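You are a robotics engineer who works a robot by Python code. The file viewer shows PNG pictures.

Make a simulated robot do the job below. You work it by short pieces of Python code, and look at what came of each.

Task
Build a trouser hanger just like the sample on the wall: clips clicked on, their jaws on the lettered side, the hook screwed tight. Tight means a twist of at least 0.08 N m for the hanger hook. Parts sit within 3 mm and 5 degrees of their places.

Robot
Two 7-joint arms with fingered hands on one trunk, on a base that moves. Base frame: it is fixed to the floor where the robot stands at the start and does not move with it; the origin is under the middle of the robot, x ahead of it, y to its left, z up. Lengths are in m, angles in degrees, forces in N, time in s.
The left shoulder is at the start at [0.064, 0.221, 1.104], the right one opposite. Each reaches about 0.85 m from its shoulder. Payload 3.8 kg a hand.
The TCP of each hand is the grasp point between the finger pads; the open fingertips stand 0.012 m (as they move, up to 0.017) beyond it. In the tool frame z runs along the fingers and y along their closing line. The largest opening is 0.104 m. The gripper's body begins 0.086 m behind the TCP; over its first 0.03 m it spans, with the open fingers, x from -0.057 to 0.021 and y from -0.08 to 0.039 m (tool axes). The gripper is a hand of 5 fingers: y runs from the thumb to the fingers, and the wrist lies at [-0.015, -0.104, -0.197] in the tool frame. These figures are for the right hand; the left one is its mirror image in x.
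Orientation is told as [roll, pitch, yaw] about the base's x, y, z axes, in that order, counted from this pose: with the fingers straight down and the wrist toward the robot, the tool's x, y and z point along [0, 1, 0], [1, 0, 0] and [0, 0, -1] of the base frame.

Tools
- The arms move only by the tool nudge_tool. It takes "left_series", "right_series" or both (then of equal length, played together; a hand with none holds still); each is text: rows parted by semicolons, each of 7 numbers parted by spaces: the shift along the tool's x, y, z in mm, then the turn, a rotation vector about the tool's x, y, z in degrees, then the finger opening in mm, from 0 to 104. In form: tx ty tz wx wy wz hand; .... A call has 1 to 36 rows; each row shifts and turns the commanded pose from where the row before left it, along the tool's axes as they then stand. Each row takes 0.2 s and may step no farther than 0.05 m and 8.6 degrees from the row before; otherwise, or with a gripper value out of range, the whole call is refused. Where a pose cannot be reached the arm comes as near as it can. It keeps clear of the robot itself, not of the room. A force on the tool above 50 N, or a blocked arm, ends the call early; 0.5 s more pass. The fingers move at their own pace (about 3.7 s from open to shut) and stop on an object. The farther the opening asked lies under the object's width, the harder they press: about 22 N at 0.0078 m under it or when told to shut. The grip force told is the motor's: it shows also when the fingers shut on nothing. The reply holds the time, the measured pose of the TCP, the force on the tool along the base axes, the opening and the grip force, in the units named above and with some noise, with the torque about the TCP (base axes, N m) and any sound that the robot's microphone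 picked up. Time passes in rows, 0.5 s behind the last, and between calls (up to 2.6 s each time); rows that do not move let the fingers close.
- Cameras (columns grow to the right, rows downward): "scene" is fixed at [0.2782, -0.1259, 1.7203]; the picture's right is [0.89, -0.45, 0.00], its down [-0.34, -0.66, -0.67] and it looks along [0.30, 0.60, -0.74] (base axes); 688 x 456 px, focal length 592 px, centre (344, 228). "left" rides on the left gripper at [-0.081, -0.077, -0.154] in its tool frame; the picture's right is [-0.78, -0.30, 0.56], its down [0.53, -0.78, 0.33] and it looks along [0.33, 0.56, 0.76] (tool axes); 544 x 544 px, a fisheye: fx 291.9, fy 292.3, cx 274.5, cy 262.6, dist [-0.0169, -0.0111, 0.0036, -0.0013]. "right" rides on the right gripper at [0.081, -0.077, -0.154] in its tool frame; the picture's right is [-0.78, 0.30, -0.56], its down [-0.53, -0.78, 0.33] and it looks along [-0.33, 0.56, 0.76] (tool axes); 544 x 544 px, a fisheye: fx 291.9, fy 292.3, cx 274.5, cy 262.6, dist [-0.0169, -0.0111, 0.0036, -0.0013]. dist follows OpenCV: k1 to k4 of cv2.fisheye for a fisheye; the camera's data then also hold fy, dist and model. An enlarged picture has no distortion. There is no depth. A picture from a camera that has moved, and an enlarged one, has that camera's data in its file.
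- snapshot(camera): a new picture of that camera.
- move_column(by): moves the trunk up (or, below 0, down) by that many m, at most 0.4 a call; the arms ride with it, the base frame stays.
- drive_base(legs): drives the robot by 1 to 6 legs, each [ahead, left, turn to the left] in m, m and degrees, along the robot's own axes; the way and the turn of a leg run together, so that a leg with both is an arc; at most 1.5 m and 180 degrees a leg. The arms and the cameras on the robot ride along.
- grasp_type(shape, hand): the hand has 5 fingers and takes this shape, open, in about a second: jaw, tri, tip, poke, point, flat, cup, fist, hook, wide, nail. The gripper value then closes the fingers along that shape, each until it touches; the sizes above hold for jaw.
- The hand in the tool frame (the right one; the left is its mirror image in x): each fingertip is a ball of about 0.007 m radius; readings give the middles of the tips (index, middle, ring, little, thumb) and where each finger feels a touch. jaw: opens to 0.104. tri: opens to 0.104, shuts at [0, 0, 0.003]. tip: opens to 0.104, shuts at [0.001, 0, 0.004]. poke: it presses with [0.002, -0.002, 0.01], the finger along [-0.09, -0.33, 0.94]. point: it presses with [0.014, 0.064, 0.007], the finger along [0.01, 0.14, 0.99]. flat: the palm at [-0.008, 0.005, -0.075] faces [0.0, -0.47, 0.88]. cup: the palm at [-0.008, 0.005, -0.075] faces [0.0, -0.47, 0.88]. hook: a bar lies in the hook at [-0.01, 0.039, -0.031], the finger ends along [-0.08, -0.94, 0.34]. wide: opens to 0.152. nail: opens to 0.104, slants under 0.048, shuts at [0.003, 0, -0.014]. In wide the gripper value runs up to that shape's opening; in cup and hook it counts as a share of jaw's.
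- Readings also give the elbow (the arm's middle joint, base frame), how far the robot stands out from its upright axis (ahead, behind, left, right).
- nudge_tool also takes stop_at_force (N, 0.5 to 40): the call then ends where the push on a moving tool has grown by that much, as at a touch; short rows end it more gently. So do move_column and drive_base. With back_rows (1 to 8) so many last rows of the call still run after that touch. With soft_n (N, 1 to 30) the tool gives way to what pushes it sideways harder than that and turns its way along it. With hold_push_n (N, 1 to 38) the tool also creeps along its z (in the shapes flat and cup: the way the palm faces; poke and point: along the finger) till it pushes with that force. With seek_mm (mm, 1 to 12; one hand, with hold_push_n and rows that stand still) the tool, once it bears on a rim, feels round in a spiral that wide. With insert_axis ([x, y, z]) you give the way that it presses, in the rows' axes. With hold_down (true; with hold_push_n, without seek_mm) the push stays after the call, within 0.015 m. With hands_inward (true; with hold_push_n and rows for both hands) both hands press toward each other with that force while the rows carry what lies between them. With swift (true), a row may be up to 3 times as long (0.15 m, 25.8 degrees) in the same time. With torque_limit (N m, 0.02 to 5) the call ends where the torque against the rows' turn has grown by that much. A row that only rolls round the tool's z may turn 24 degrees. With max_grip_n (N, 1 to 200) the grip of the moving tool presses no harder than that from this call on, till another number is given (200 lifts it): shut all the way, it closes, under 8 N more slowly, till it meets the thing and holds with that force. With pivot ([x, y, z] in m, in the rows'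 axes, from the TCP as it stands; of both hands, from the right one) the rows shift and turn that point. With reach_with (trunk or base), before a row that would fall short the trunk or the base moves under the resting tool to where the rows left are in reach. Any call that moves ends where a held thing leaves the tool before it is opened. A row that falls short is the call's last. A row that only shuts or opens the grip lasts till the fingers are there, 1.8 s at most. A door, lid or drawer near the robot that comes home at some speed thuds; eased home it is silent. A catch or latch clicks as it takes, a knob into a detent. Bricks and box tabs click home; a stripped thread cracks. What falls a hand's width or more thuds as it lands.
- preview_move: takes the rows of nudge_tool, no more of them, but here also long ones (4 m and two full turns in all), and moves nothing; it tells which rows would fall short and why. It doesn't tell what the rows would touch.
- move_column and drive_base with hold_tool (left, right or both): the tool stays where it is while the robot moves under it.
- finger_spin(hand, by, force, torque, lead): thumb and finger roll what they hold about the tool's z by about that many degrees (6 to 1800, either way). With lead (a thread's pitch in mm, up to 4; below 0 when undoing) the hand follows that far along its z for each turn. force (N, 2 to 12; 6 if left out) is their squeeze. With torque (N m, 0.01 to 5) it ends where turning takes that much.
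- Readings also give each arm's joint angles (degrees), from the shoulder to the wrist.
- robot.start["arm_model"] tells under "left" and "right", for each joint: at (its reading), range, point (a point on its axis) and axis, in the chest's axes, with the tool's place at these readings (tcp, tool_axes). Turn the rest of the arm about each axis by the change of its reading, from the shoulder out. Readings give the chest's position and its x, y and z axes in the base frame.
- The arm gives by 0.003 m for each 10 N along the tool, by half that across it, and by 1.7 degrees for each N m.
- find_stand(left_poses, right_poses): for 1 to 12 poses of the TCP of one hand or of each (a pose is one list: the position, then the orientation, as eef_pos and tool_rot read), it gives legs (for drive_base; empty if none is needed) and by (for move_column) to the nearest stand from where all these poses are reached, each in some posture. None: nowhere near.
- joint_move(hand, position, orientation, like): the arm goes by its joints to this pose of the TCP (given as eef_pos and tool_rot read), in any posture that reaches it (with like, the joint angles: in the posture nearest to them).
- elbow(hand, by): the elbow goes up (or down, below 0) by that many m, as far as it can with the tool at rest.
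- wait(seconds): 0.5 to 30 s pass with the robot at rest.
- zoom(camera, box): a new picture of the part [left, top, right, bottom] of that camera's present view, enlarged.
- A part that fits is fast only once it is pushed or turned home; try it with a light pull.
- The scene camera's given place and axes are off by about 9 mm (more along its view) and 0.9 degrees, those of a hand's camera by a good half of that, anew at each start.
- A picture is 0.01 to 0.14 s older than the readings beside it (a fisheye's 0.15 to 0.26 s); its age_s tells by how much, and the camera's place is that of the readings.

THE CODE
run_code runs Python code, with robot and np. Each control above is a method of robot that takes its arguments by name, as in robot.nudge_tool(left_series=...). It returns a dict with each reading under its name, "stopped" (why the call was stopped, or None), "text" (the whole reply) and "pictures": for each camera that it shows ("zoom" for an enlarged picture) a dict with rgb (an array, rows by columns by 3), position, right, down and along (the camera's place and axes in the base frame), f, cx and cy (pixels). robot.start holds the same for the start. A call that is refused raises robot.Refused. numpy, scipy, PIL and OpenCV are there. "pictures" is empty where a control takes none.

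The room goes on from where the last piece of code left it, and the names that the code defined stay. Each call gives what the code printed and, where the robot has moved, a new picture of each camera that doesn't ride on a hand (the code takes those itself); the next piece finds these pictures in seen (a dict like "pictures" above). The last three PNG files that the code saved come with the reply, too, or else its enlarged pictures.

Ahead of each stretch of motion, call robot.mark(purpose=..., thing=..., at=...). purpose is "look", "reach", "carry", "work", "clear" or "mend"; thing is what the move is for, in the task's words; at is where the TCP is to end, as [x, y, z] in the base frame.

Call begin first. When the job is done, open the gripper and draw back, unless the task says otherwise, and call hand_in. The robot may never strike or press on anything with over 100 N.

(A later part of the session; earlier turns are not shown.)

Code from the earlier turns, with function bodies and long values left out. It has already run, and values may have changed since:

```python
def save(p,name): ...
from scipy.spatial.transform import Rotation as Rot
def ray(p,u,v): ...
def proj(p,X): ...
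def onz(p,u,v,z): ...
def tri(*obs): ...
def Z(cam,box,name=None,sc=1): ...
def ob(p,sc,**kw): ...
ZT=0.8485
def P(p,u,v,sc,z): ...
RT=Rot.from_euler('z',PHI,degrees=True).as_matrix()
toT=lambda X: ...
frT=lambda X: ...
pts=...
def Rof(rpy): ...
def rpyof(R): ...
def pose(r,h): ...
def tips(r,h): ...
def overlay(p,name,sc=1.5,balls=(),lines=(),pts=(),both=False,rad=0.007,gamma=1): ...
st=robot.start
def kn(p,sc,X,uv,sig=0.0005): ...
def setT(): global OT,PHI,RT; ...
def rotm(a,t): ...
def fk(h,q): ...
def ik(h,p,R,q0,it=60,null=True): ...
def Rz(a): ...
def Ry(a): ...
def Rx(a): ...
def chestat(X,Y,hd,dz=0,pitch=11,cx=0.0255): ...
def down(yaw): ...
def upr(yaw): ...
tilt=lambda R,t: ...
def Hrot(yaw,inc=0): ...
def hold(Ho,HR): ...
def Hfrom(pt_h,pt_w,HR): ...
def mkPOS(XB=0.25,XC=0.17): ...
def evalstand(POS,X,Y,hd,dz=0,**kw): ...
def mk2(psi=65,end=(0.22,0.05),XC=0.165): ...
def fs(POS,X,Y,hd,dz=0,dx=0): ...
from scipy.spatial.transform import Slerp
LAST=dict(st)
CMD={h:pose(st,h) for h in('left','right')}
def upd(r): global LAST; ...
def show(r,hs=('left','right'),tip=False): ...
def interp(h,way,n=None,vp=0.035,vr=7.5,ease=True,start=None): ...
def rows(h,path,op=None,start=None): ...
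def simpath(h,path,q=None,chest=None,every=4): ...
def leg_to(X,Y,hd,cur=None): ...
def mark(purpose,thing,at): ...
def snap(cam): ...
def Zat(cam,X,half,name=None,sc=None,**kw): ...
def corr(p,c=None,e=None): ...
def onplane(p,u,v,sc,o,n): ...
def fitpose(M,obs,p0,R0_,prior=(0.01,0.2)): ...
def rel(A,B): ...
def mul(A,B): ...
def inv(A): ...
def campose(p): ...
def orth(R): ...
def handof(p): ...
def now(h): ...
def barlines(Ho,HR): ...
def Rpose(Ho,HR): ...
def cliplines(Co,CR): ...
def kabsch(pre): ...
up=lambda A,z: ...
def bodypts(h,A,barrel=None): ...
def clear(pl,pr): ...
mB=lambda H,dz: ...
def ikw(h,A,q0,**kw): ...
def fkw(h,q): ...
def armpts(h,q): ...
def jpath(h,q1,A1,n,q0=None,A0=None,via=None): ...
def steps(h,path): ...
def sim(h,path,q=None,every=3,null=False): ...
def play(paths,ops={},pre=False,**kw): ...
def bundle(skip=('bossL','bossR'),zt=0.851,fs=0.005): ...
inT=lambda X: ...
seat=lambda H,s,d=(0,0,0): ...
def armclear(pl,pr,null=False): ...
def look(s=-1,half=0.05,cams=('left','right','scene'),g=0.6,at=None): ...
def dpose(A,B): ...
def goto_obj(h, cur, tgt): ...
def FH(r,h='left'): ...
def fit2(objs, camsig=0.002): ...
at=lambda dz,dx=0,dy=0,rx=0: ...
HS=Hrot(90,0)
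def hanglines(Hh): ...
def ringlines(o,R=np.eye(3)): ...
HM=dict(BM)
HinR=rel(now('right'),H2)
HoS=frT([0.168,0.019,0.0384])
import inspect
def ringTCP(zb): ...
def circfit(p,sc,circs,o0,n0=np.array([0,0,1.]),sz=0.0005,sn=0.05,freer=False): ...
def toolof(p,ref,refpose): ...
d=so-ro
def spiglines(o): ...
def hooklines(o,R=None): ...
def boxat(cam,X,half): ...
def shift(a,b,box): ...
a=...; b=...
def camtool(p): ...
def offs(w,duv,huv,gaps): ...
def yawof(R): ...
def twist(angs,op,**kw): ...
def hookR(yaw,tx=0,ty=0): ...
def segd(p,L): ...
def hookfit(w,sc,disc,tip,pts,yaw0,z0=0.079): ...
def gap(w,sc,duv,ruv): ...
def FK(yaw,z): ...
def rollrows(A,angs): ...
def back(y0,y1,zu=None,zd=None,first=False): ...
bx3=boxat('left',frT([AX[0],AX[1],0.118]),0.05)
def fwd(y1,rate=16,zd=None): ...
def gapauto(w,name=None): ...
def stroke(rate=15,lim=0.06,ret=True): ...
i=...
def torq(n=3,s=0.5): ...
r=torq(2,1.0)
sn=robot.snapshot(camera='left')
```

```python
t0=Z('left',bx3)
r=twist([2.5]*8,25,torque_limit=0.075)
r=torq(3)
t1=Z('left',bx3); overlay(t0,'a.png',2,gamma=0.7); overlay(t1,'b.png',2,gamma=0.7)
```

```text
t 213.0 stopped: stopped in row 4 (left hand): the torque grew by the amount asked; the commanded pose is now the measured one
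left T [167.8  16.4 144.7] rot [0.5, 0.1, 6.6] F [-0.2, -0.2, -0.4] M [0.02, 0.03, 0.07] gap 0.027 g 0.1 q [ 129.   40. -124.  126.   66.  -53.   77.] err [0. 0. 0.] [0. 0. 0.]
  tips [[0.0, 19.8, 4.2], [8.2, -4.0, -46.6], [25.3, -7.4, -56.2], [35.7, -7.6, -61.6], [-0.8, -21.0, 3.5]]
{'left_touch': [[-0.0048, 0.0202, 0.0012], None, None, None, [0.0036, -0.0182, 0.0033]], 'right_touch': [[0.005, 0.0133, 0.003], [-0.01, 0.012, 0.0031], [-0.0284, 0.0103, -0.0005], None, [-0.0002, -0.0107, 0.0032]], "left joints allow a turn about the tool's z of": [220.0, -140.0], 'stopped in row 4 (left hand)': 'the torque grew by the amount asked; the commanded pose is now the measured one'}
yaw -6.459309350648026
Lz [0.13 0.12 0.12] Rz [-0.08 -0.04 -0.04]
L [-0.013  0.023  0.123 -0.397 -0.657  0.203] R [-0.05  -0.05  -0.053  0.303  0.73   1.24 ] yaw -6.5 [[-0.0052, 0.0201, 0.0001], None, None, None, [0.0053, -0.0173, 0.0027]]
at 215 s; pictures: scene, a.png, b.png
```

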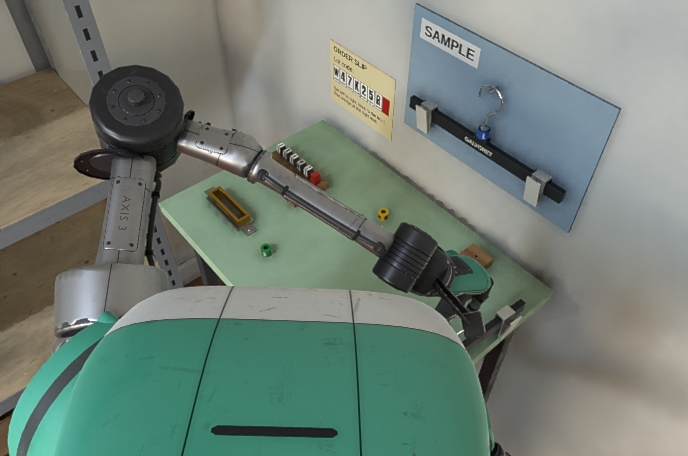

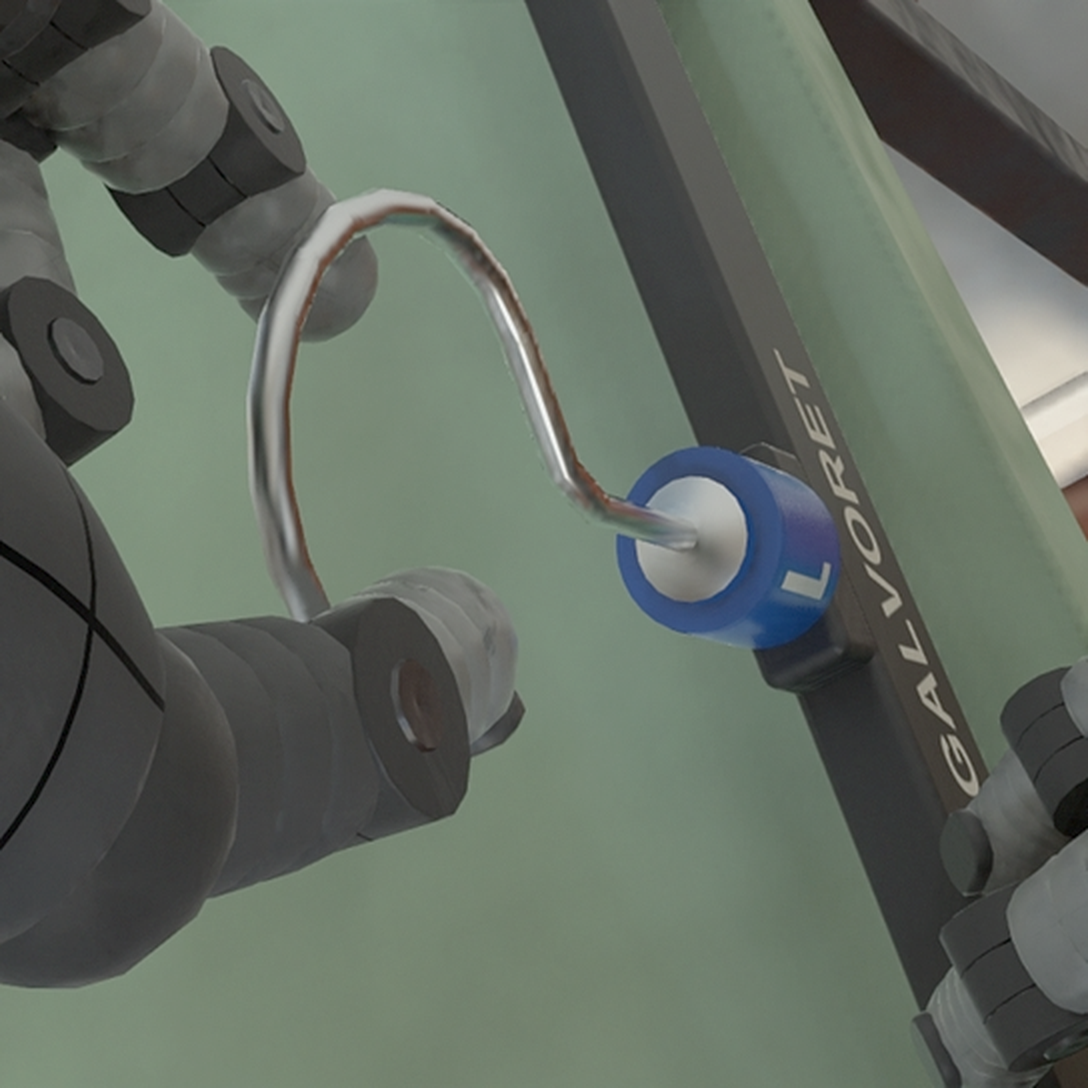

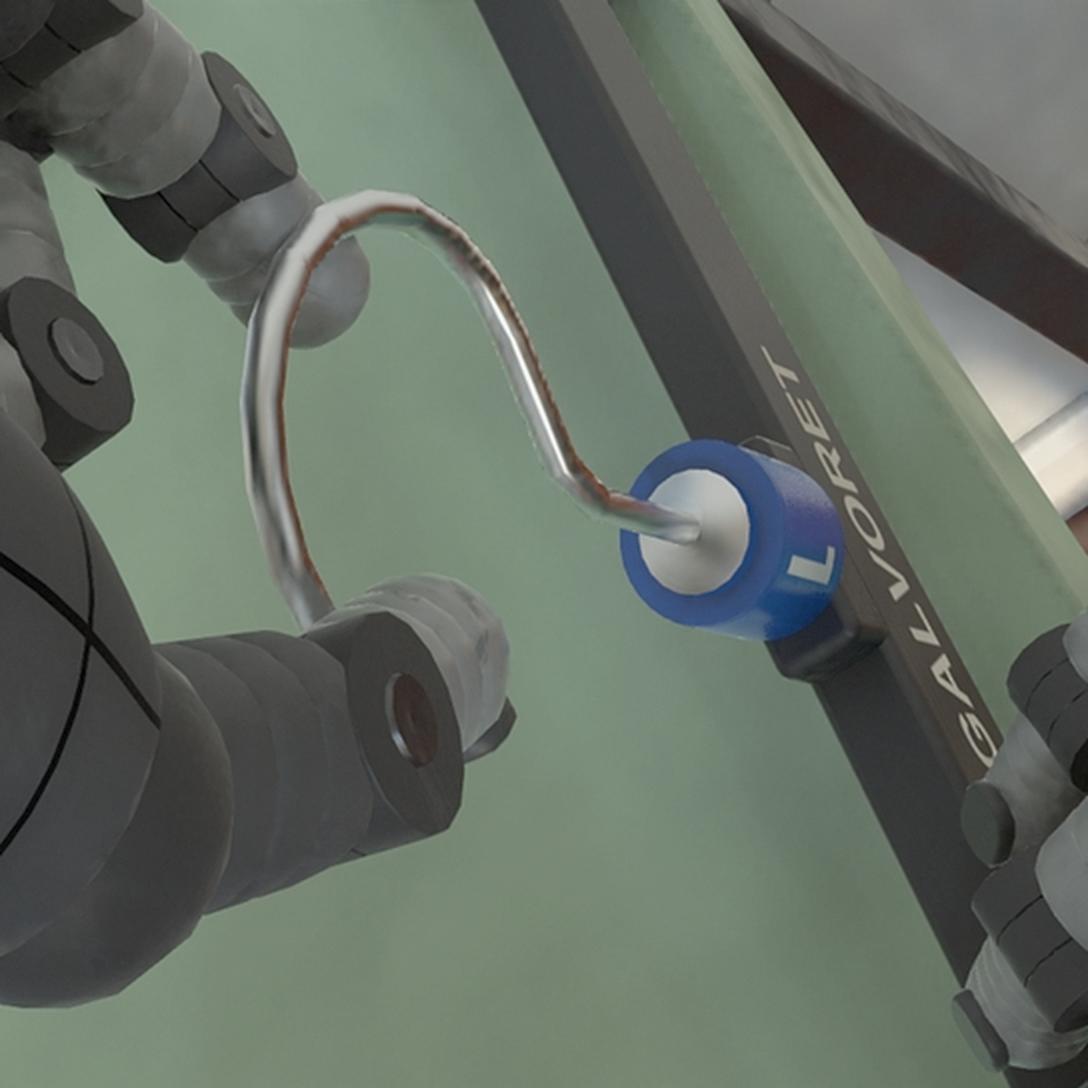

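```python
r=twist([0.8,0.7,0],25)
r=torq(3)
print([k for k in r if k not in st])
```

```text
t 215.4 stopped: None
left T [167.1  17.3 145.1] rot [0.7, 0.2, 5.3] F [-0.7, 0.1, -0.4] M [-0.03, -0.02, 0.14] gap 0.0237 g 0.0 q [ 129.   41. -124.  126.   66.  -52.   75.] err [0. 0. 0.] [0. 0. 0.]
  tips [[-1.1, 18.4, 4.5], [8.2, -4.0, -46.6], [25.3, -7.4, -56.2], [35.7, -7.6, -61.6], [-0.6, -20.9, 3.0]]
{'left_touch': [[-0.0047, 0.0198, 0.0006], None, None, None, [0.0047, -0.0164, 0.0041]], 'right_touch': [[0.0064, 0.0135, 0.0028], [-0.0106, 0.0122, 0.0028], [-0.0259, 0.0113, 0.001], None, [0.0004, -0.0113, 0.0032]], "left joints allow a turn about the tool's z of": [210.0, -140.0]}
yaw -7.759309350648024
Lz [0.1  0.17 0.15] Rz [-0.08 -0.06 -0.05]
L [-0.013  0.033  0.14  -0.673 -0.513 -1.03 ] R [-0.03  -0.017 -0.063  0.277  0.84   1.307] yaw -7.8 [[-0.0049, 0.0205, 0.001], None, None, None, [0.0048, -0.017, 0.0026]]
['left_mean force', 'left_touch', 'right_mean force', 'right_touch']
at 217 s; pictures: scene
```

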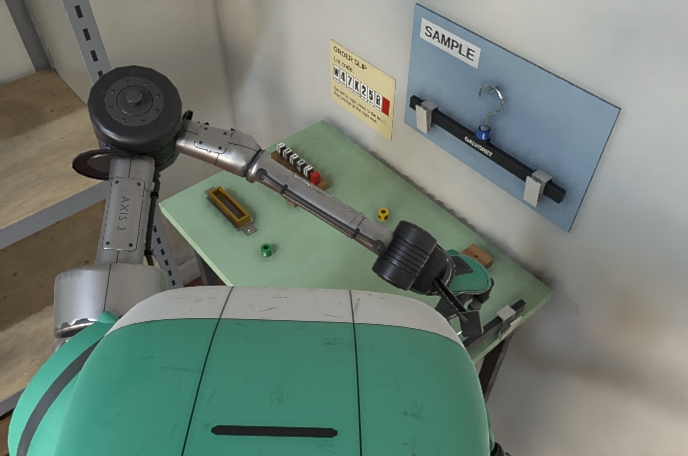

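```python
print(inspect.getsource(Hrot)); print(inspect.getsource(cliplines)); print(HM)
pr_,Rr_=pose(LAST,'right')
Hn=(frT([0.168,0.019,0.0384]),HS)
HinR2=rel((pr_,Rr_),Hn) if False else (Rr_.T@(Hn[0]-pr_),Rr_.T@Hn[1]); print(np.round(HinR2[0]*1000,1),np.round(HinR2[1],3)); print(np.round(HinR[0]*1000,1),np.round(HinR[1],3))
pts=np.array([HS.T@(p-HoS) for L in hanglines((HoS,HS)) for p in L])*1000; i=np.argsort(-pts[:,0]); print(np.unique(np.round(pts[i[:40]],1),axis=0))
t2=Z('left',bx3); overlay(t2,'a.png',2,gamma=0.7)
ho,hR,hy=hookfit(t1,2,(694,531),None,[(606,505),(565,468),(530,385),(495,310),(450,240),(380,207),(320,232),(275,300),(264,400),(272,510),(305,600)],62,z0=0.077)
a,b=P(t1,566,0,2,ZT+0.0504),P(t1,975,830,2,ZT+0.0504); d=RT.T@(a-b); print('bar yaw',np.degrees(np.arctan2(d[1],d[0])))
```

```text
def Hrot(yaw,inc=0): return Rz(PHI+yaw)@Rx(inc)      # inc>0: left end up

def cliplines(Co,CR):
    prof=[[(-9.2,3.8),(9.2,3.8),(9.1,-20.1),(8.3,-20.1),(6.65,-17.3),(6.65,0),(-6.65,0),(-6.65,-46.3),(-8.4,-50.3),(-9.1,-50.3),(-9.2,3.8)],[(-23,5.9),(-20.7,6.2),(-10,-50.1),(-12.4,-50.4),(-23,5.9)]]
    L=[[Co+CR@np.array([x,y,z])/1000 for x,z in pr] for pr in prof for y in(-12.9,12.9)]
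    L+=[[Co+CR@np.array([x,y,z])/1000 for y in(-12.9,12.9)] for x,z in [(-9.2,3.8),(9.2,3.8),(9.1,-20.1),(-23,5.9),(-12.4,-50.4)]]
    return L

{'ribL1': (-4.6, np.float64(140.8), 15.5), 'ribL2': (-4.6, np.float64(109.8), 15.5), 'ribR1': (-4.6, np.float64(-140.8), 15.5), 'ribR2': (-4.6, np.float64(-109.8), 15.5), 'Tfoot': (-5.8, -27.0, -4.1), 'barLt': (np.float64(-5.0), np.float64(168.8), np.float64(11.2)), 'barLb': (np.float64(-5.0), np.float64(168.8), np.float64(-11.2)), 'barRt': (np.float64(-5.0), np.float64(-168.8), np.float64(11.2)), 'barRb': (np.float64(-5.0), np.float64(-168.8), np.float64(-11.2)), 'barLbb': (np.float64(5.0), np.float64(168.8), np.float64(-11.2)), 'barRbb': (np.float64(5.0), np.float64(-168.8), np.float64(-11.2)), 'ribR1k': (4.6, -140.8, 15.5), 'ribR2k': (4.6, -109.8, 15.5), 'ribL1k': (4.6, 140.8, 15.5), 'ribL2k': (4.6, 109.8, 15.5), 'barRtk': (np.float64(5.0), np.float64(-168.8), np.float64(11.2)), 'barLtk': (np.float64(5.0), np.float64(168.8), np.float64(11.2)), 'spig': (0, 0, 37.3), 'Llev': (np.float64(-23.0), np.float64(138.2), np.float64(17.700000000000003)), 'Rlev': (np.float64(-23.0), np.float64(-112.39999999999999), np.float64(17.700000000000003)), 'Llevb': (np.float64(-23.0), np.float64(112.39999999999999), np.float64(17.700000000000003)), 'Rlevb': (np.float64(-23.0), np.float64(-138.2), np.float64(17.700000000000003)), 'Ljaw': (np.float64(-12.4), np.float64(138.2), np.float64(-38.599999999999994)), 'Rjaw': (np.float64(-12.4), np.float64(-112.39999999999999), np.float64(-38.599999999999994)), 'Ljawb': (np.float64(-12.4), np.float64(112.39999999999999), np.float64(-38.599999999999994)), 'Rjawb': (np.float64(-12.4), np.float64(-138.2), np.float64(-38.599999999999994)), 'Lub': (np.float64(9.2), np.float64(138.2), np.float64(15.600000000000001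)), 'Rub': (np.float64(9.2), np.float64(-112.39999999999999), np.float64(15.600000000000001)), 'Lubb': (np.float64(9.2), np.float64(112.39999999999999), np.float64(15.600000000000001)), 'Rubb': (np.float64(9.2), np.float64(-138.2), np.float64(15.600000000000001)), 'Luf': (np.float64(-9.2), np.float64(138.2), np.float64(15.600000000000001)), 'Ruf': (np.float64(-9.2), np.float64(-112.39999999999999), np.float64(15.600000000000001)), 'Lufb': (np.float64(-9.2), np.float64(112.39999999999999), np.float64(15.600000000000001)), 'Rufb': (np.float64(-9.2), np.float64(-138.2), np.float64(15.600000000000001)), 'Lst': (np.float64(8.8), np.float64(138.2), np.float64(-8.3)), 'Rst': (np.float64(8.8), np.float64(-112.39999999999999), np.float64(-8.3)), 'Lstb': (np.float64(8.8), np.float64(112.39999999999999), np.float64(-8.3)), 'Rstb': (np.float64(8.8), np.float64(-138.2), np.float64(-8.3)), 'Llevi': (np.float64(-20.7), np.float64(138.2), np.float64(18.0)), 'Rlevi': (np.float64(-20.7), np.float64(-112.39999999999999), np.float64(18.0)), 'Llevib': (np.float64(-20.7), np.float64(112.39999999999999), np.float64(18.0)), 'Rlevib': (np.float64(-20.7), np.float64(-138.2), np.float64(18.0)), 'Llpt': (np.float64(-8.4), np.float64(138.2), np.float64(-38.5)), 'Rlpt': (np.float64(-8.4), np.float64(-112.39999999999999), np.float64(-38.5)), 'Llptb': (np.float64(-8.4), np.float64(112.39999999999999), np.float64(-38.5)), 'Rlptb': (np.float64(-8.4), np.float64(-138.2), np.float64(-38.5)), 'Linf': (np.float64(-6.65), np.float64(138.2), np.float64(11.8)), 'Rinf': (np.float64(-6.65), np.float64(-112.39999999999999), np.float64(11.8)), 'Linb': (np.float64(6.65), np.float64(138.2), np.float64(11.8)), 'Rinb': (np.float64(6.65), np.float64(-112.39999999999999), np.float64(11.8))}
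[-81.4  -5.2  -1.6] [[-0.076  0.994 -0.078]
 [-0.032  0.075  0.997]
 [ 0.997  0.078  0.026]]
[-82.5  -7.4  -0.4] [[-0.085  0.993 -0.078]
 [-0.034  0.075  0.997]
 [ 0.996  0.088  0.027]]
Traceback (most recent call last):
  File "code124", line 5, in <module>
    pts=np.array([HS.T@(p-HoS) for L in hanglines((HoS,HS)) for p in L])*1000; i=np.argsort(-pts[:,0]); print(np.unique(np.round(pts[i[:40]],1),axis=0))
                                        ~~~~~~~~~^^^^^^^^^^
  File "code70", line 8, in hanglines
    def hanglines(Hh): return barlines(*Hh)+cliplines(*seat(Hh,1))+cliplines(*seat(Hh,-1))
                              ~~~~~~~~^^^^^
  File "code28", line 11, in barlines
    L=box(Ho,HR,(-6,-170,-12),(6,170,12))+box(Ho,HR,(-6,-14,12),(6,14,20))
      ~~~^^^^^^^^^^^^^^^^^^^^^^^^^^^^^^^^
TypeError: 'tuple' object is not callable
at 217 s; pictures: none, as the robot has not moved
```

```python
import itertools
def box(o,R,a,b):
    C=list(itertools.product(*zip(a,b))); return [[o+R@np.array(p)/1000,o+R@np.array(q)/1000] for p,q in itertools.combinations(C,2) if sum(x!=y for x,y in zip(p,q))==1]
ho,hR,hy=hookfit(t1,2,(694,531),None,[(606,505),(565,468),(530,385),(495,310),(450,240),(380,207),(320,232),(275,300),(264,400),(272,510),(305,600)],62,z0=0.077)
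A0=CMD['left']; y0=yawof(A0[1])
Lp=(frT([0.16,0.29,0.17]),down(-35))
pl_=[(A0[0],down(y0+7)),(A0[0]+[0,0,0.002],down(y0+15)),(A0[0]+[0,0,0.015],down(y0+18))]
pl_+=interp('left',[(A0[0]+[0,0,0.038],down(y0+17)),(frT([0.165,0.10,0.195]),down(-5)),Lp],start=pl_[-1],n=12)
print(steps('left',pl_)); sim('left',pl_); play({'left':pl_},pre=True)
def Hflat(psi,tilt):
    z=np.array([np.cos(np.radians(psi)),np.sin(np.radians(psi)),0]); z=z*np.cos(np.radians(tilt))+np.array([0,0,1])*np.sin(np.radians(tilt)); y=np.array([-np.sin(np.radians(psi)),np.cos(np.radians(psi)),0]); return RT@np.array([np.cross(y,z),y,z]).T
def Rfor(Ho,HR): R=HR@HinR2[1].T; return (Ho-R@HinR2[0],R)
HF=(frT([0.19,0.078,0.0098]),Hflat(84,3.5)); RF=Rfor(*HF); print(toT(RF[0]),yawof(RF[1]))
B0=CMD['right']; Rm1=Slerp([0,1],Rot.from_matrix([B0[1],RF[1]]))
prr=interp('right',[(B0[0]+[0,0,0.03],Rm1(0.08).as_matrix()),((B0[0]+RF[0])/2+[0,0,0.045],Rm1(0.55).as_matrix()),up(RF,0.02)])
print(len(prr),steps('right',prr)); sim('right',prr+[RF]); play({'right':prr+[RF]},pre=True)
```

```text
res [ 0.6 -0.3  0.4  1.6  0.8  3.   1.7  0.2  1.7  2.3  2.   1.5  0.3 -0.2
 -1.1 -0.5]
disc [168.9  16.2  76.9] yaw 62.7 top [168.3  17.5 156.2]
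(np.float64(0.03810402314383869), np.float64(7.999999999999996))
0 [ 129.   39. -123.  126.   65.  -57.   84.] e 0.000 m 18 elbow [-0.09  0.3   0.46]
3 [ 131.   36. -120.  125.   70.  -65.   92.] e 0.000 m 19 elbow [-0.09  0.29  0.48]
6 [ 135.   53. -123.  127.   75.  -57.   65.] e 0.000 m 17 elbow [-0.15  0.34  0.45]
9 [ 136.   70. -126.  121.   89.  -51.   23.] e 0.000 m 21 elbow [-0.22  0.38  0.41]
12 [ 133.   77. -125.  107.  108.  -53.  -18.] e 0.000 m 22 elbow [-0.25  0.38  0.38]
14 [ 130.   78. -125.  101.  115.  -55.  -32.] e 0.000 m 22 elbow [-0.25  0.38  0.38]
15 rows: every row is in reach
left fingertips at the last pose, as now bent (base frame): [[0.599, 0.489, 1.017], [0.581, 0.507, 1.068], [0.584, 0.523, 1.077], [0.587, 0.533, 1.083], [0.562, 0.505, 1.018]]
[0.1089 0.0852 0.0145] 88.34312161799862
14 (np.float64(0.02086198270786943), np.float64(7.403118733901501))
0 [ 49.  30. -97.  76.  32.  76.  15.] e 0.000 m 39 elbow [ 0.03 -0.42  0.14]
3 [ 59.  42. -99.  99.  34.  47.  18.] e 0.000 m 45 elbow [ 0.05 -0.47  0.2 ]
6 [  74.   43. -104.  109.   36.   18.   28.] e 0.000 m 35 elbow [ 0.07 -0.47  0.25]
9 [  98.   31. -119.  110.   42.    1.   44.] e 0.000 m 28 elbow [ 0.11 -0.41  0.34]
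12 [ 123.    0. -141.  101.   58.    7.   62.] e 0.000 m 6 elbow [ 0.09 -0.27  0.46]
14 [ 121.   -2. -142.   98.   58.    7.   63.] e 0.000 m 5 elbow [ 0.09 -0.25  0.44]
15 rows: right hand would fall short: row 13 (row 13: the arm would meet the other arm; short by 0.006 m and 4.0 degrees; the last pose is in reach with the trunk moved by 0.05 m; with reach_with the robot looks for a place from which the rows are in reach)
right fingertips at the last pose, as now bent (base frame): [[0.567, 0.299, 0.867], [0.585, 0.303, 0.865], [0.6, 0.304, 0.866], [0.617, 0.306, 0.878], [0.579, 0.268, 0.864]]
at 217 s; pictures: scene
```

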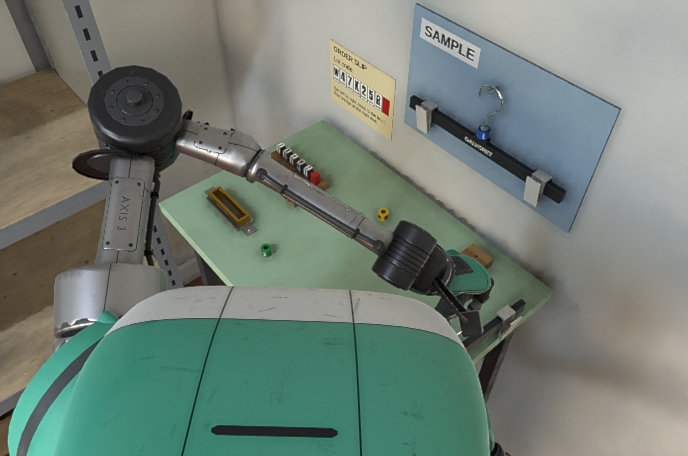

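```python
Lp=(frT([0.20,0.29,0.16]),down(-35))
pl_=[(A0[0],down(y0+7)),(A0[0]+[0,0,0.001],down(y0+15)),(A0[0]+[0,0,0.012],down(y0+19))]
pl_+=interp('left',[(A0[0]+[0,0,0.038],down(y0+18)),(frT([0.175,0.10,0.195]),down(-3)),Lp],start=pl_[-1],n=13)
print([np.round(toT(a[0])*1000).tolist() for a in pl_[:7]])
mark('clear','hanger hook',Lp[0])
r=play({'left':pl_+[Lp]},{'left':25},max_grip_n=200); show(r,('right',))
zf=Zat('left',frT([0.168,0.019,0.07]),0.2,'a.png',gamma=0.8)
zf2=Zat('left',frT([0.168,0.019,0.10]),0.06,'b.png',gamma=0.8)
play({'right':prr+[RF]},pre=True)
```

```text
[[167.0, 17.0, 145.0], [167.0, 17.0, 146.0], [167.0, 17.0, 157.0], [167.0, 17.0, 166.0], [167.0, 17.0, 183.0], [168.0, 33.0, 190.0], [172.0, 67.0, 194.0]]
t 220.4 stopped: None
left T [202.  290.2 159. ] rot [0.1, -0.4, -22.3] F [-0.8, 0.6, -0.9] M [0.0, -0.01, -0.01] gap 0.024 g 0.1 q [ 118.   70. -116.   92.  117.  -53.  -35.] err [ 1.9  0.6 -1. ] [-0.1 -0.4 -0.4]
{'right_touch': [[0.0069, 0.0132, 0.003], [-0.0109, 0.0117, 0.0031], [-0.0261, 0.0111, 0.0009], None, [0.0002, -0.0103, 0.0027]], "left joints allow a turn about the tool's z of": [130.0, -210.0]}
t 220.4 stopped: None
right T [86.3 13.9 37.3] rot [-109.0, -85.4, -143.5] F [0.0, 0.5, 0.7] M [-0.01, -0.04, -0.06] gap 0.0199 g 22.0 q [ 48.  28. -97.  73.  32.  79.  15.] err [-0.4 -1.4  3.6] [-0.4 -0.2 -0.4]
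{'right_touch': [[0.0069, 0.0132, 0.003], [-0.0109, 0.0117, 0.0031], [-0.0261, 0.0111, 0.0009], None, [0.0002, -0.0103, 0.0027]], "left joints allow a turn about the tool's z of": [130.0, -210.0]}
15 rows: every row is in reach
right fingertips at the last pose, as now bent (base frame): [[0.567, 0.299, 0.867], [0.585, 0.303, 0.865], [0.6, 0.305, 0.866], [0.617, 0.306, 0.878], [0.579, 0.268, 0.864]]
at 220 s; pictures: scene, a.png, b.png
```

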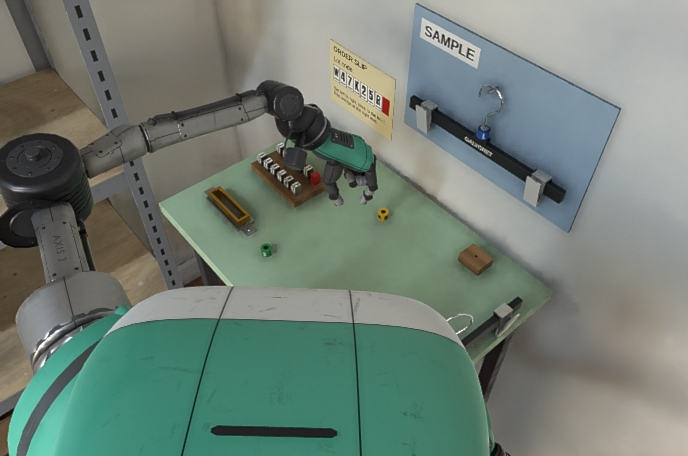

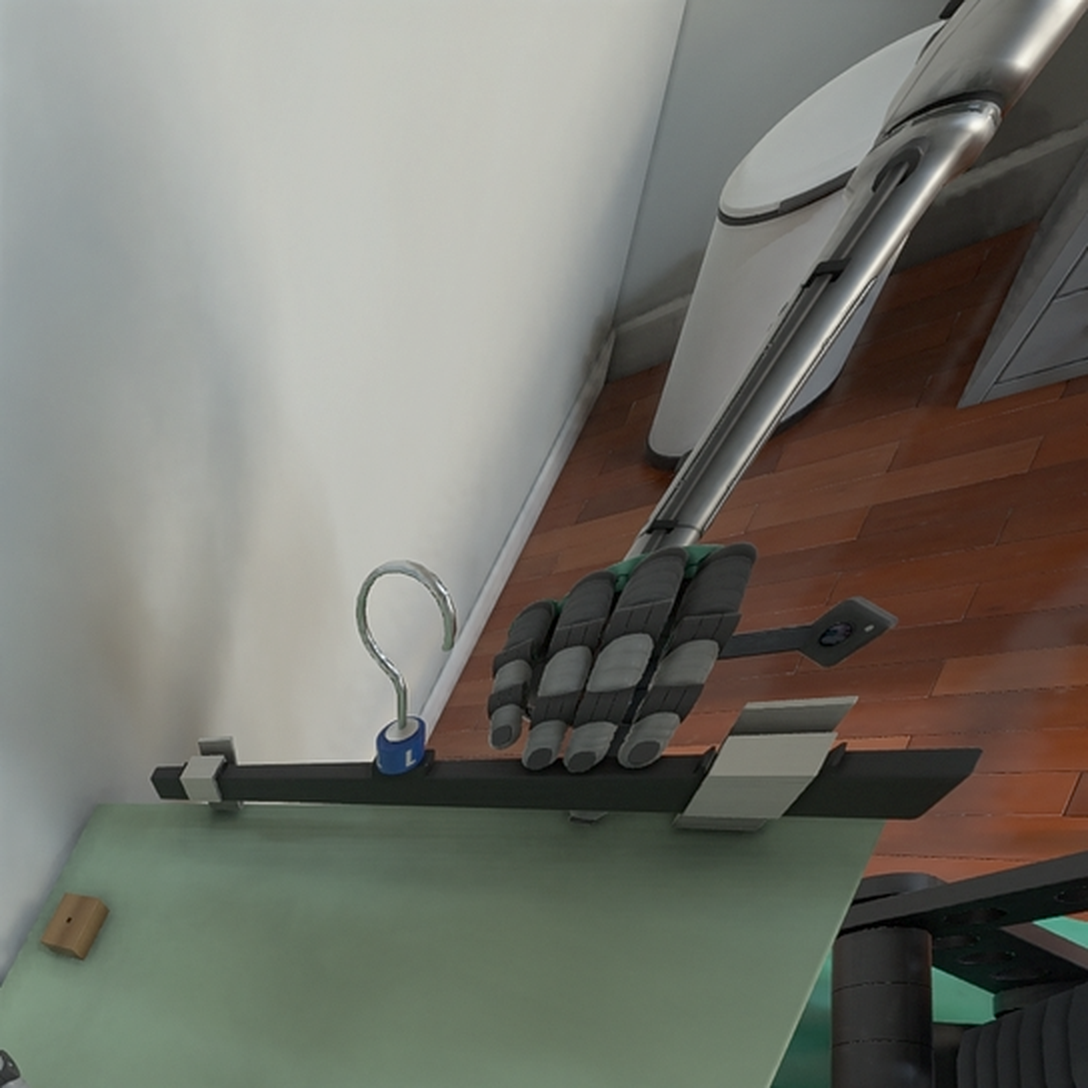

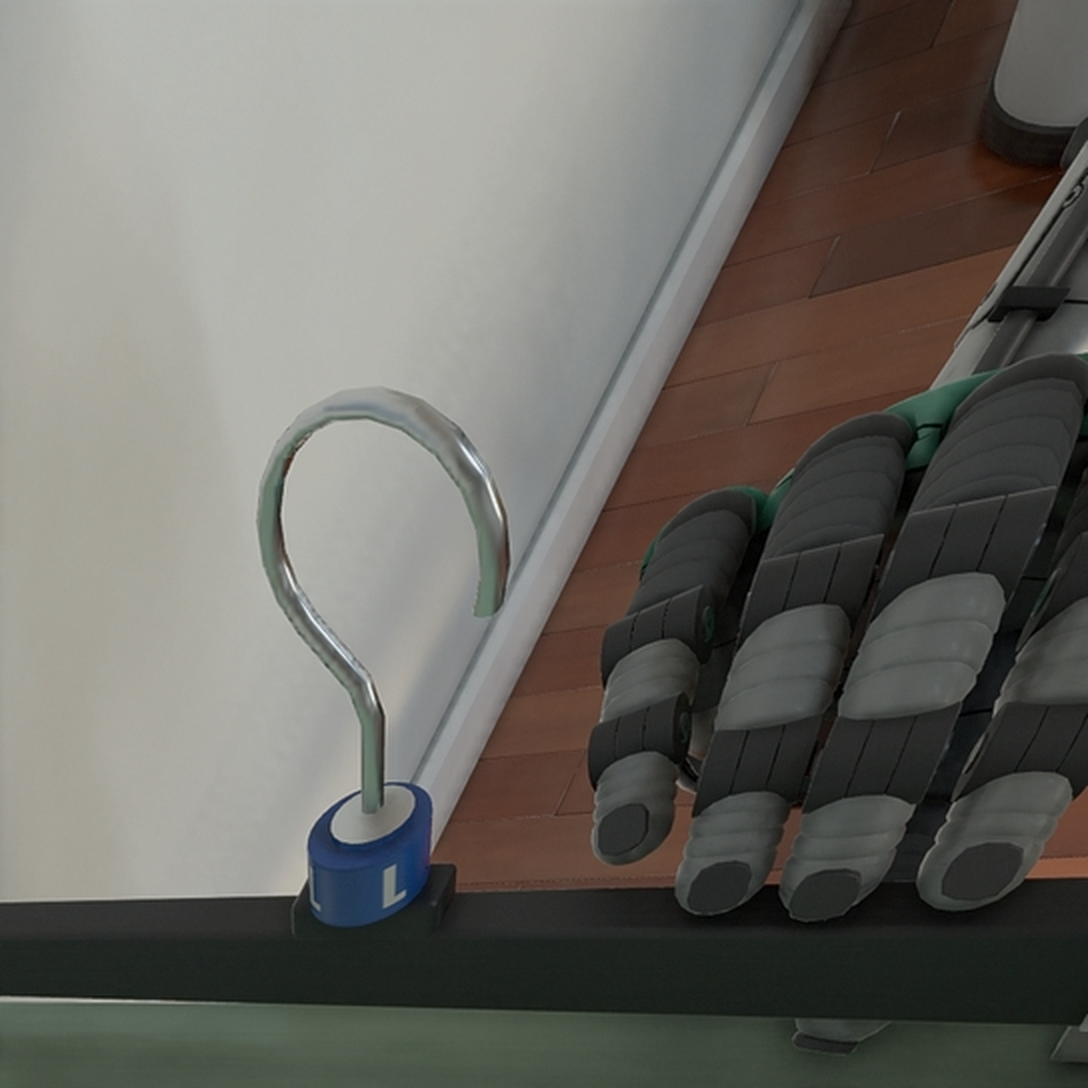

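```python
Hn=fit2([(HM,[(zf,2,{'barLt':(980,748),'barLbb':(920,819),'barRt':(157,766),'barRtk':(150,778),'barRbb':(161,798),'Llev':(860,696),'Llevb':(746,702),'Rlev':(232,737),'Rlevb':(198,738)})],(HoS,HS),(0.002,0.03))],camsig=0.001)[0]
print(toT(Hn[0]),np.degrees(RT.T@Rot.from_matrix(Hn[1]@HS.T).as_rotvec()))
pr_,Rr_=pose(LAST,'right'); HinR2=(Rr_.T@(Hn[0]-pr_),Rr_.T@Hn[1])
CMD['right']=(pr_,CMD['right'][1])
HF=(frT([0.19,0.082,0.0098]),Hflat(82,3.5)); RF=Rfor(*HF); print(toT(RF[0]),yawof(RF[1]),RT.T@RF[1][:,2])
B0=CMD['right']; Rm1=Slerp([0,1],Rot.from_matrix([B0[1],RF[1]]))
prr=interp('right',[(B0[0]+[0,0,0.03],Rm1(0.08).as_matrix()),((B0[0]+RF[0])/2+[0,0,0.04],Rm1(0.55).as_matrix()),up(RF,0.025)],n=18)
HP=np.array([[x,y,z] for x,z in[(9.2,15.6),(9.2,-8.3),(-9,-38.5),(-12.4,-38.5)] for y in(-138,138)]+[[5,170,-12],[5,-170,-12],[12.6,20,95],[2,0,120]])/1000
print([round(1000*min(toT(mul(A,HinR2)[0]+mul(A,HinR2)[1]@p)[2] for p in HP)) for A in prr+[RF]])
print([round(1000*toT(A[0]+A[1]@np.array([0,-0.045,-0.03]))[2]) for A in prr])
sim('right',prr+[RF]); play({'right':prr+[RF,up(RF,0.05),up(RF,0.10)]},pre=True)
```

```text
resid [ 0.3 -0.1 -0.8 -0.1 -0.3  0.4  0.1 -0.1 -0.   0.1 -0.1 -0.2  0.3  0.3
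 -0.5 -0.5  0.7  0.3] {'left': [-0.0, -0.3, -0.0]}
[0.1684 0.0203 0.0386] [-0.1654  0.3962 -2.2207]
[0.1087 0.091  0.0193] 86.56034906959229 [-0.1036  0.1043 -0.9891]
[4, 20, 28, 28, 28, 30, 31, 33, 35, 38, 40, 41, 38, 34, 31, 28, 26, 25, 0]
[-3, 15, 26, 30, 35, 39, 44, 49, 54, 59, 63, 67, 69, 70, 70, 70, 70, 70]
0 [ 49.  30. -97.  75.  32.  77.  15.] e 0.000 m 38 elbow [ 0.03 -0.42  0.14]
3 [ 56.  40. -98.  94.  34.  56.  17.] e 0.000 m 49 elbow [ 0.04 -0.46  0.18]
6 [  65.   44. -101.  105.   36.   33.   22.] e 0.000 m 39 elbow [ 0.06 -0.48  0.22]
9 [  78.   41. -106.  110.   37.   12.   32.] e 0.000 m 34 elbow [ 0.08 -0.46  0.26]
12 [  99.   29. -120.  109.   44.    1.   45.] e 0.000 m 27 elbow [ 0.11 -0.4   0.34]
15 [ 122.    4. -139.  101.   58.    7.   62.] e 0.000 m 8 elbow [ 0.09 -0.28  0.45]
18 [ 122.   -4. -143.   97.   59.    9.   66.] e 0.000 m 4 elbow [ 0.08 -0.25  0.45]
21 rows: every row is in reach
right fingertips at the last pose, as now bent (base frame): [[0.566, 0.307, 0.969], [0.583, 0.31, 0.967], [0.599, 0.312, 0.967], [0.616, 0.312, 0.978], [0.577, 0.276, 0.966]]
at 220 s; pictures: scene
```

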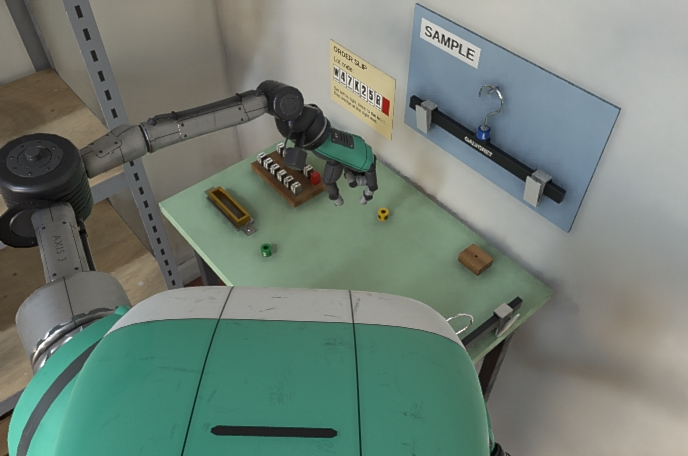

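```python
def laypath(X,Y,psi,n=18):
    HF=(frT([X,Y,0.0098]),Hflat(psi,3.5)); RF=Rfor(*HF); Rm1=Slerp([0,1],Rot.from_matrix([B0[1],RF[1]]))
    return HF,RF,interp('right',[(B0[0]+[0,0,0.03],Rm1(0.08).as_matrix()),((B0[0]+RF[0])/2+[0,0,0.04],Rm1(0.55).as_matrix()),up(RF,0.025)],n=n)
for X,Y,psi in [(0.19,0.10,75),(0.19,0.13,65),(0.19,0.16,50),(0.19,0.19,30),(0.21,0.13,65),(0.18,0.08,90)]:
    HF,RF,pp=laypath(X,Y,psi); q=sim('right',pp+[RF],every=0); print(X,Y,psi,np.round(q),np.round(toT(fkw('right',q)[1][3]),2),min(round(1000*min(toT(mul(A,HinR2)[0]+mul(A,HinR2)[1]@p)[2] for p in HP)) for A in pp[1:]))
```

```text
0.19 0.1 75 [  93.   13. -110.   94.   75.  -27.   25.] [ 0.12 -0.32  0.32] 19
0.19 0.13 65 [ 58.   6. -73.  88.  45. -56.  20.] [ 0.06 -0.29  0.17] 18
0.19 0.16 50 [ 35. -18. -48.  78.   9. -68.  13.] [-0.05 -0.2   0.11] 9
0.19 0.19 30 [ 48. -23. -58.  59.  -0. -66.  46.] [-0.02 -0.17  0.16] -6
0.21 0.13 65 [ 64.   7. -77.  85.  51. -52.  20.] [ 0.07 -0.29  0.19] 18
0.18 0.08 90 [ 121.   -2. -143.   97.   41.   14.   76.] [ 0.09 -0.26  0.45] 21
at 220 s; pictures: none, as the robot has not moved
```

```python
HF,RF,prr=laypath(0.188,0.108,73)
sim('right',prr+[RF],every=2); print([round(1000*min(toT(mul(A,HinR2)[0]+mul(A,HinR2)[1]@p)[2] for p in HP)) for A in prr+[RF]])
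print(np.round([toT(HF[0]+HF[1]@p)*1000 for p in HP]))
play({'right':prr+[RF,up(RF,0.05),up(RF,0.10)]},pre=True)
```

```text
0 [ 49.  30. -97.  75.  32.  77.  15.] e 0.000 m 38 elbow [ 0.03 -0.42  0.14]
2 [ 53.  38. -97.  90.  34.  63.  15.] e 0.000 m 50 elbow [ 0.04 -0.45  0.17]
4 [ 57.  42. -98.  99.  37.  47.  16.] e 0.000 m 45 elbow [ 0.04 -0.47  0.19]
6 [ 61.  43. -97. 106.  40.  30.  17.] e 0.000 m 38 elbow [ 0.05 -0.47  0.21]
8 [ 65.  41. -96. 110.  45.  12.  18.] e 0.000 m 34 elbow [ 0.06 -0.46  0.22]
10 [ 69.  37. -94. 111.  48.  -5.  21.] e 0.000 m 33 elbow [ 0.08 -0.44  0.23]
12 [ 75.  31. -94. 109.  53. -19.  24.] e 0.000 m 35 elbow [ 0.1  -0.41  0.25]
14 [ 81.  22. -96. 103.  61. -31.  25.] e 0.000 m 41 elbow [ 0.11 -0.36  0.27]
16 [ 84.  15. -97.  96.  68. -38.  24.] e 0.000 m 38 elbow [ 0.11 -0.33  0.28]
18 [ 82.  14. -99.  93.  66. -37.  24.] e 0.000 m 37 elbow [ 0.11 -0.32  0.27]
[3, 19, 25, 24, 24, 24, 25, 26, 29, 32, 34, 35, 33, 31, 28, 26, 25, 25, 0]
[[325.  83.   2.]
 [ 61. 164.   2.]
 [318.  60.   0.]
 [ 54. 141.   0.]
 [309.  30.  16.]
 [ 45. 111.  16.]
 [309.  30.  20.]
 [ 45. 111.  20.]
 [ 22. 147.   4.]
 [347.  47.   4.]
 [197. 205.   3.]
 [223. 223.  15.]]
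21 rows: every row is in reach
right fingertips at the last pose, as now bent (base frame): [[0.56, 0.346, 0.968], [0.578, 0.346, 0.966], [0.593, 0.345, 0.967], [0.61, 0.343, 0.978], [0.567, 0.313, 0.965]]
at 220 s; pictures: scene
```

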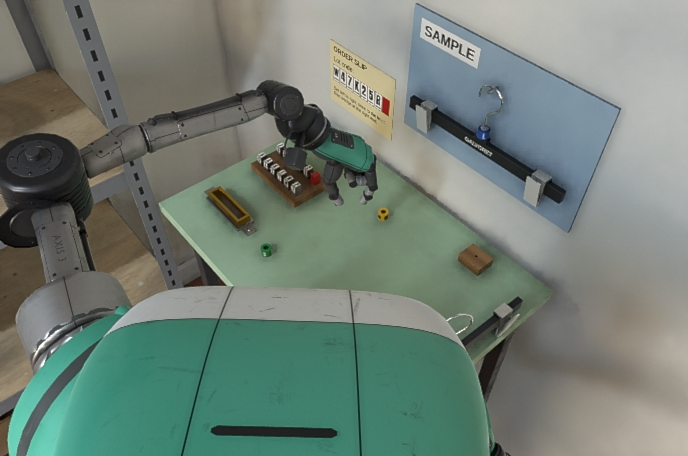

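```python
mark('carry','trouser hanger',RF[0])
r=play({'right':prr+[prr[-1]]*2},{'right':12},tip=True)
Hc=mul(pose(r,'right'),HinR2)
zl=Zat('left',Hc[0],0.2,'a.png',gamma=0.8,lines=hanglines(Hc))
zq=Zat('right',Hc[0]+Hc[1]@[0,-0.04,0.02],0.11,'b.png',gamma=0.8,lines=hanglines(Hc))
```

```text
t 224.7 stopped: None
right T [108.9 129.5  42.3] rot [6.2, -5.3, 90.3] F [0.2, 0.3, -0.9] M [-0.01, 0.09, -0.01] gap 0.0192 g 19.5 q [ 82.  15. -94.  95.  66. -42.  23.] err [-0.2 -0.1 -2. ] [-0.4 -0.1 -0.3]
  tips [[5.8, 17.3, 3.5], [-9.9, 16.8, 3.9], [-28.1, 16.1, 0.7], [-42.7, 15.7, -11.6], [0.2, -17.4, 2.1]]
{'left_mean force': [-0.38, 0.07, 0.0], 'right_mean force': [-0.1, 0.05, -1.0], 'right_touch': [[0.0066, 0.0129, 0.0027], [-0.0106, 0.0122, 0.0043], [-0.0281, 0.0107, 0.0009], None, [-0.0011, -0.0123, 0.0032]], "right joints allow a turn about the tool's z of": [130.0, -100.0]}
at 225 s; pictures: scene, a.png, b.png
```

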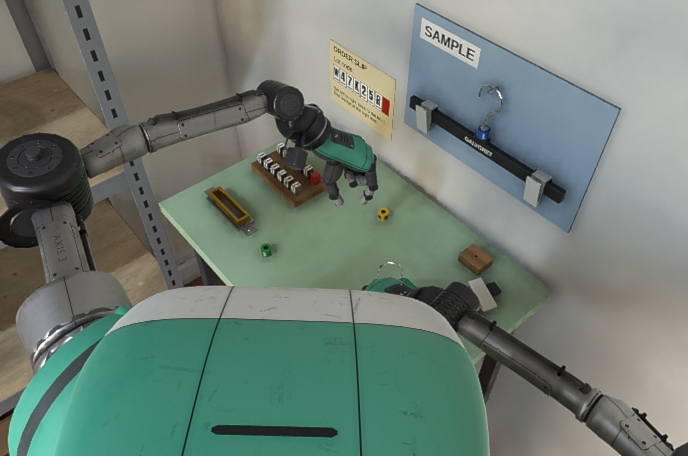

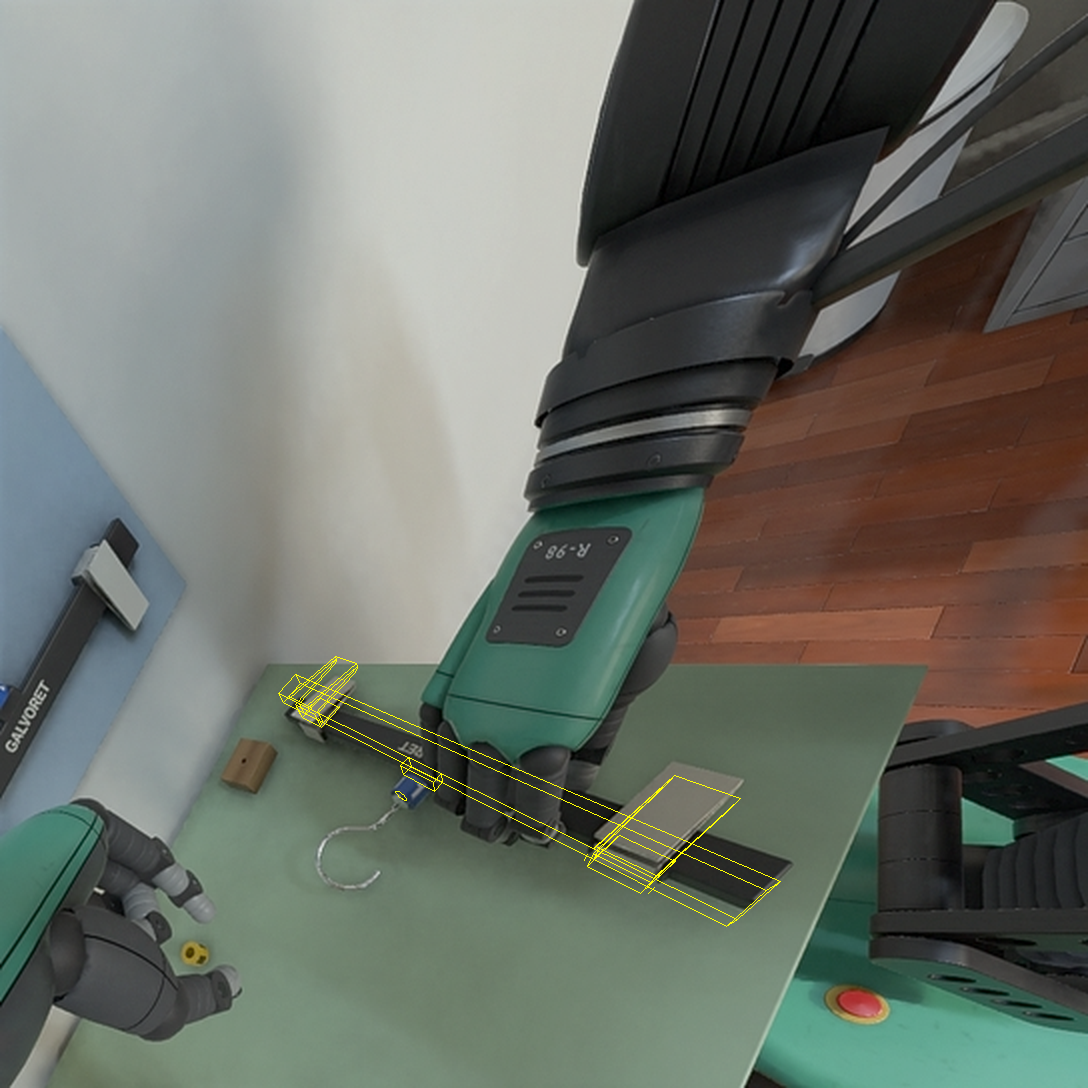

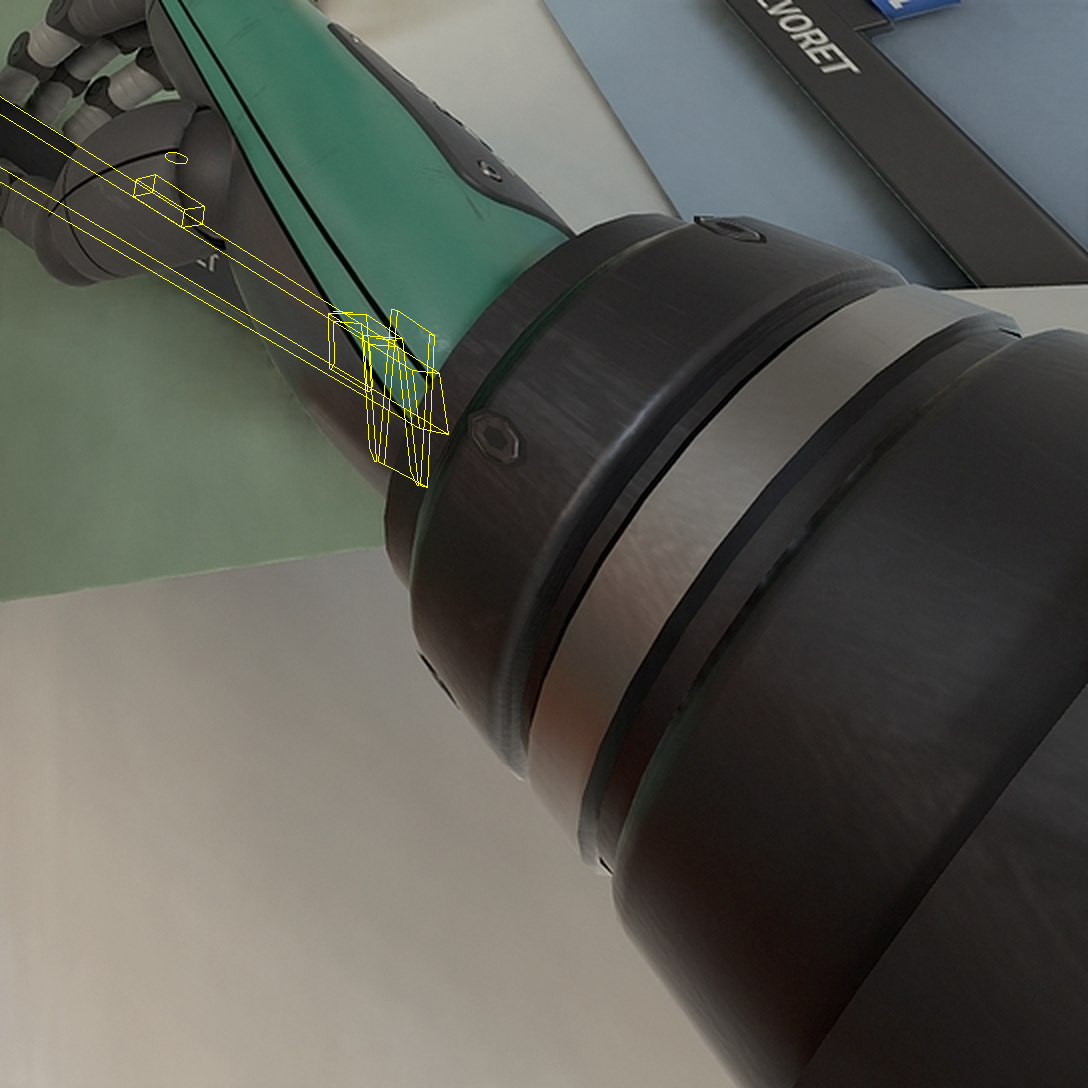

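```python
zl2=Zat('left',Hc[0]+Hc[1]@[0.015,-0.125,0],0.04,'a.png',gamma=0.7)
zl3=Zat('left',Hc[0]+Hc[1]@[0.0,0.135,-0.005],0.05,'b.png',gamma=0.7)
zs4=Zat('scene',frT([0.28,0.13,0.02]),0.11,'c.png',gamma=0.8)
```

```text
at 225 s; pictures: a.png, b.png, c.png
```

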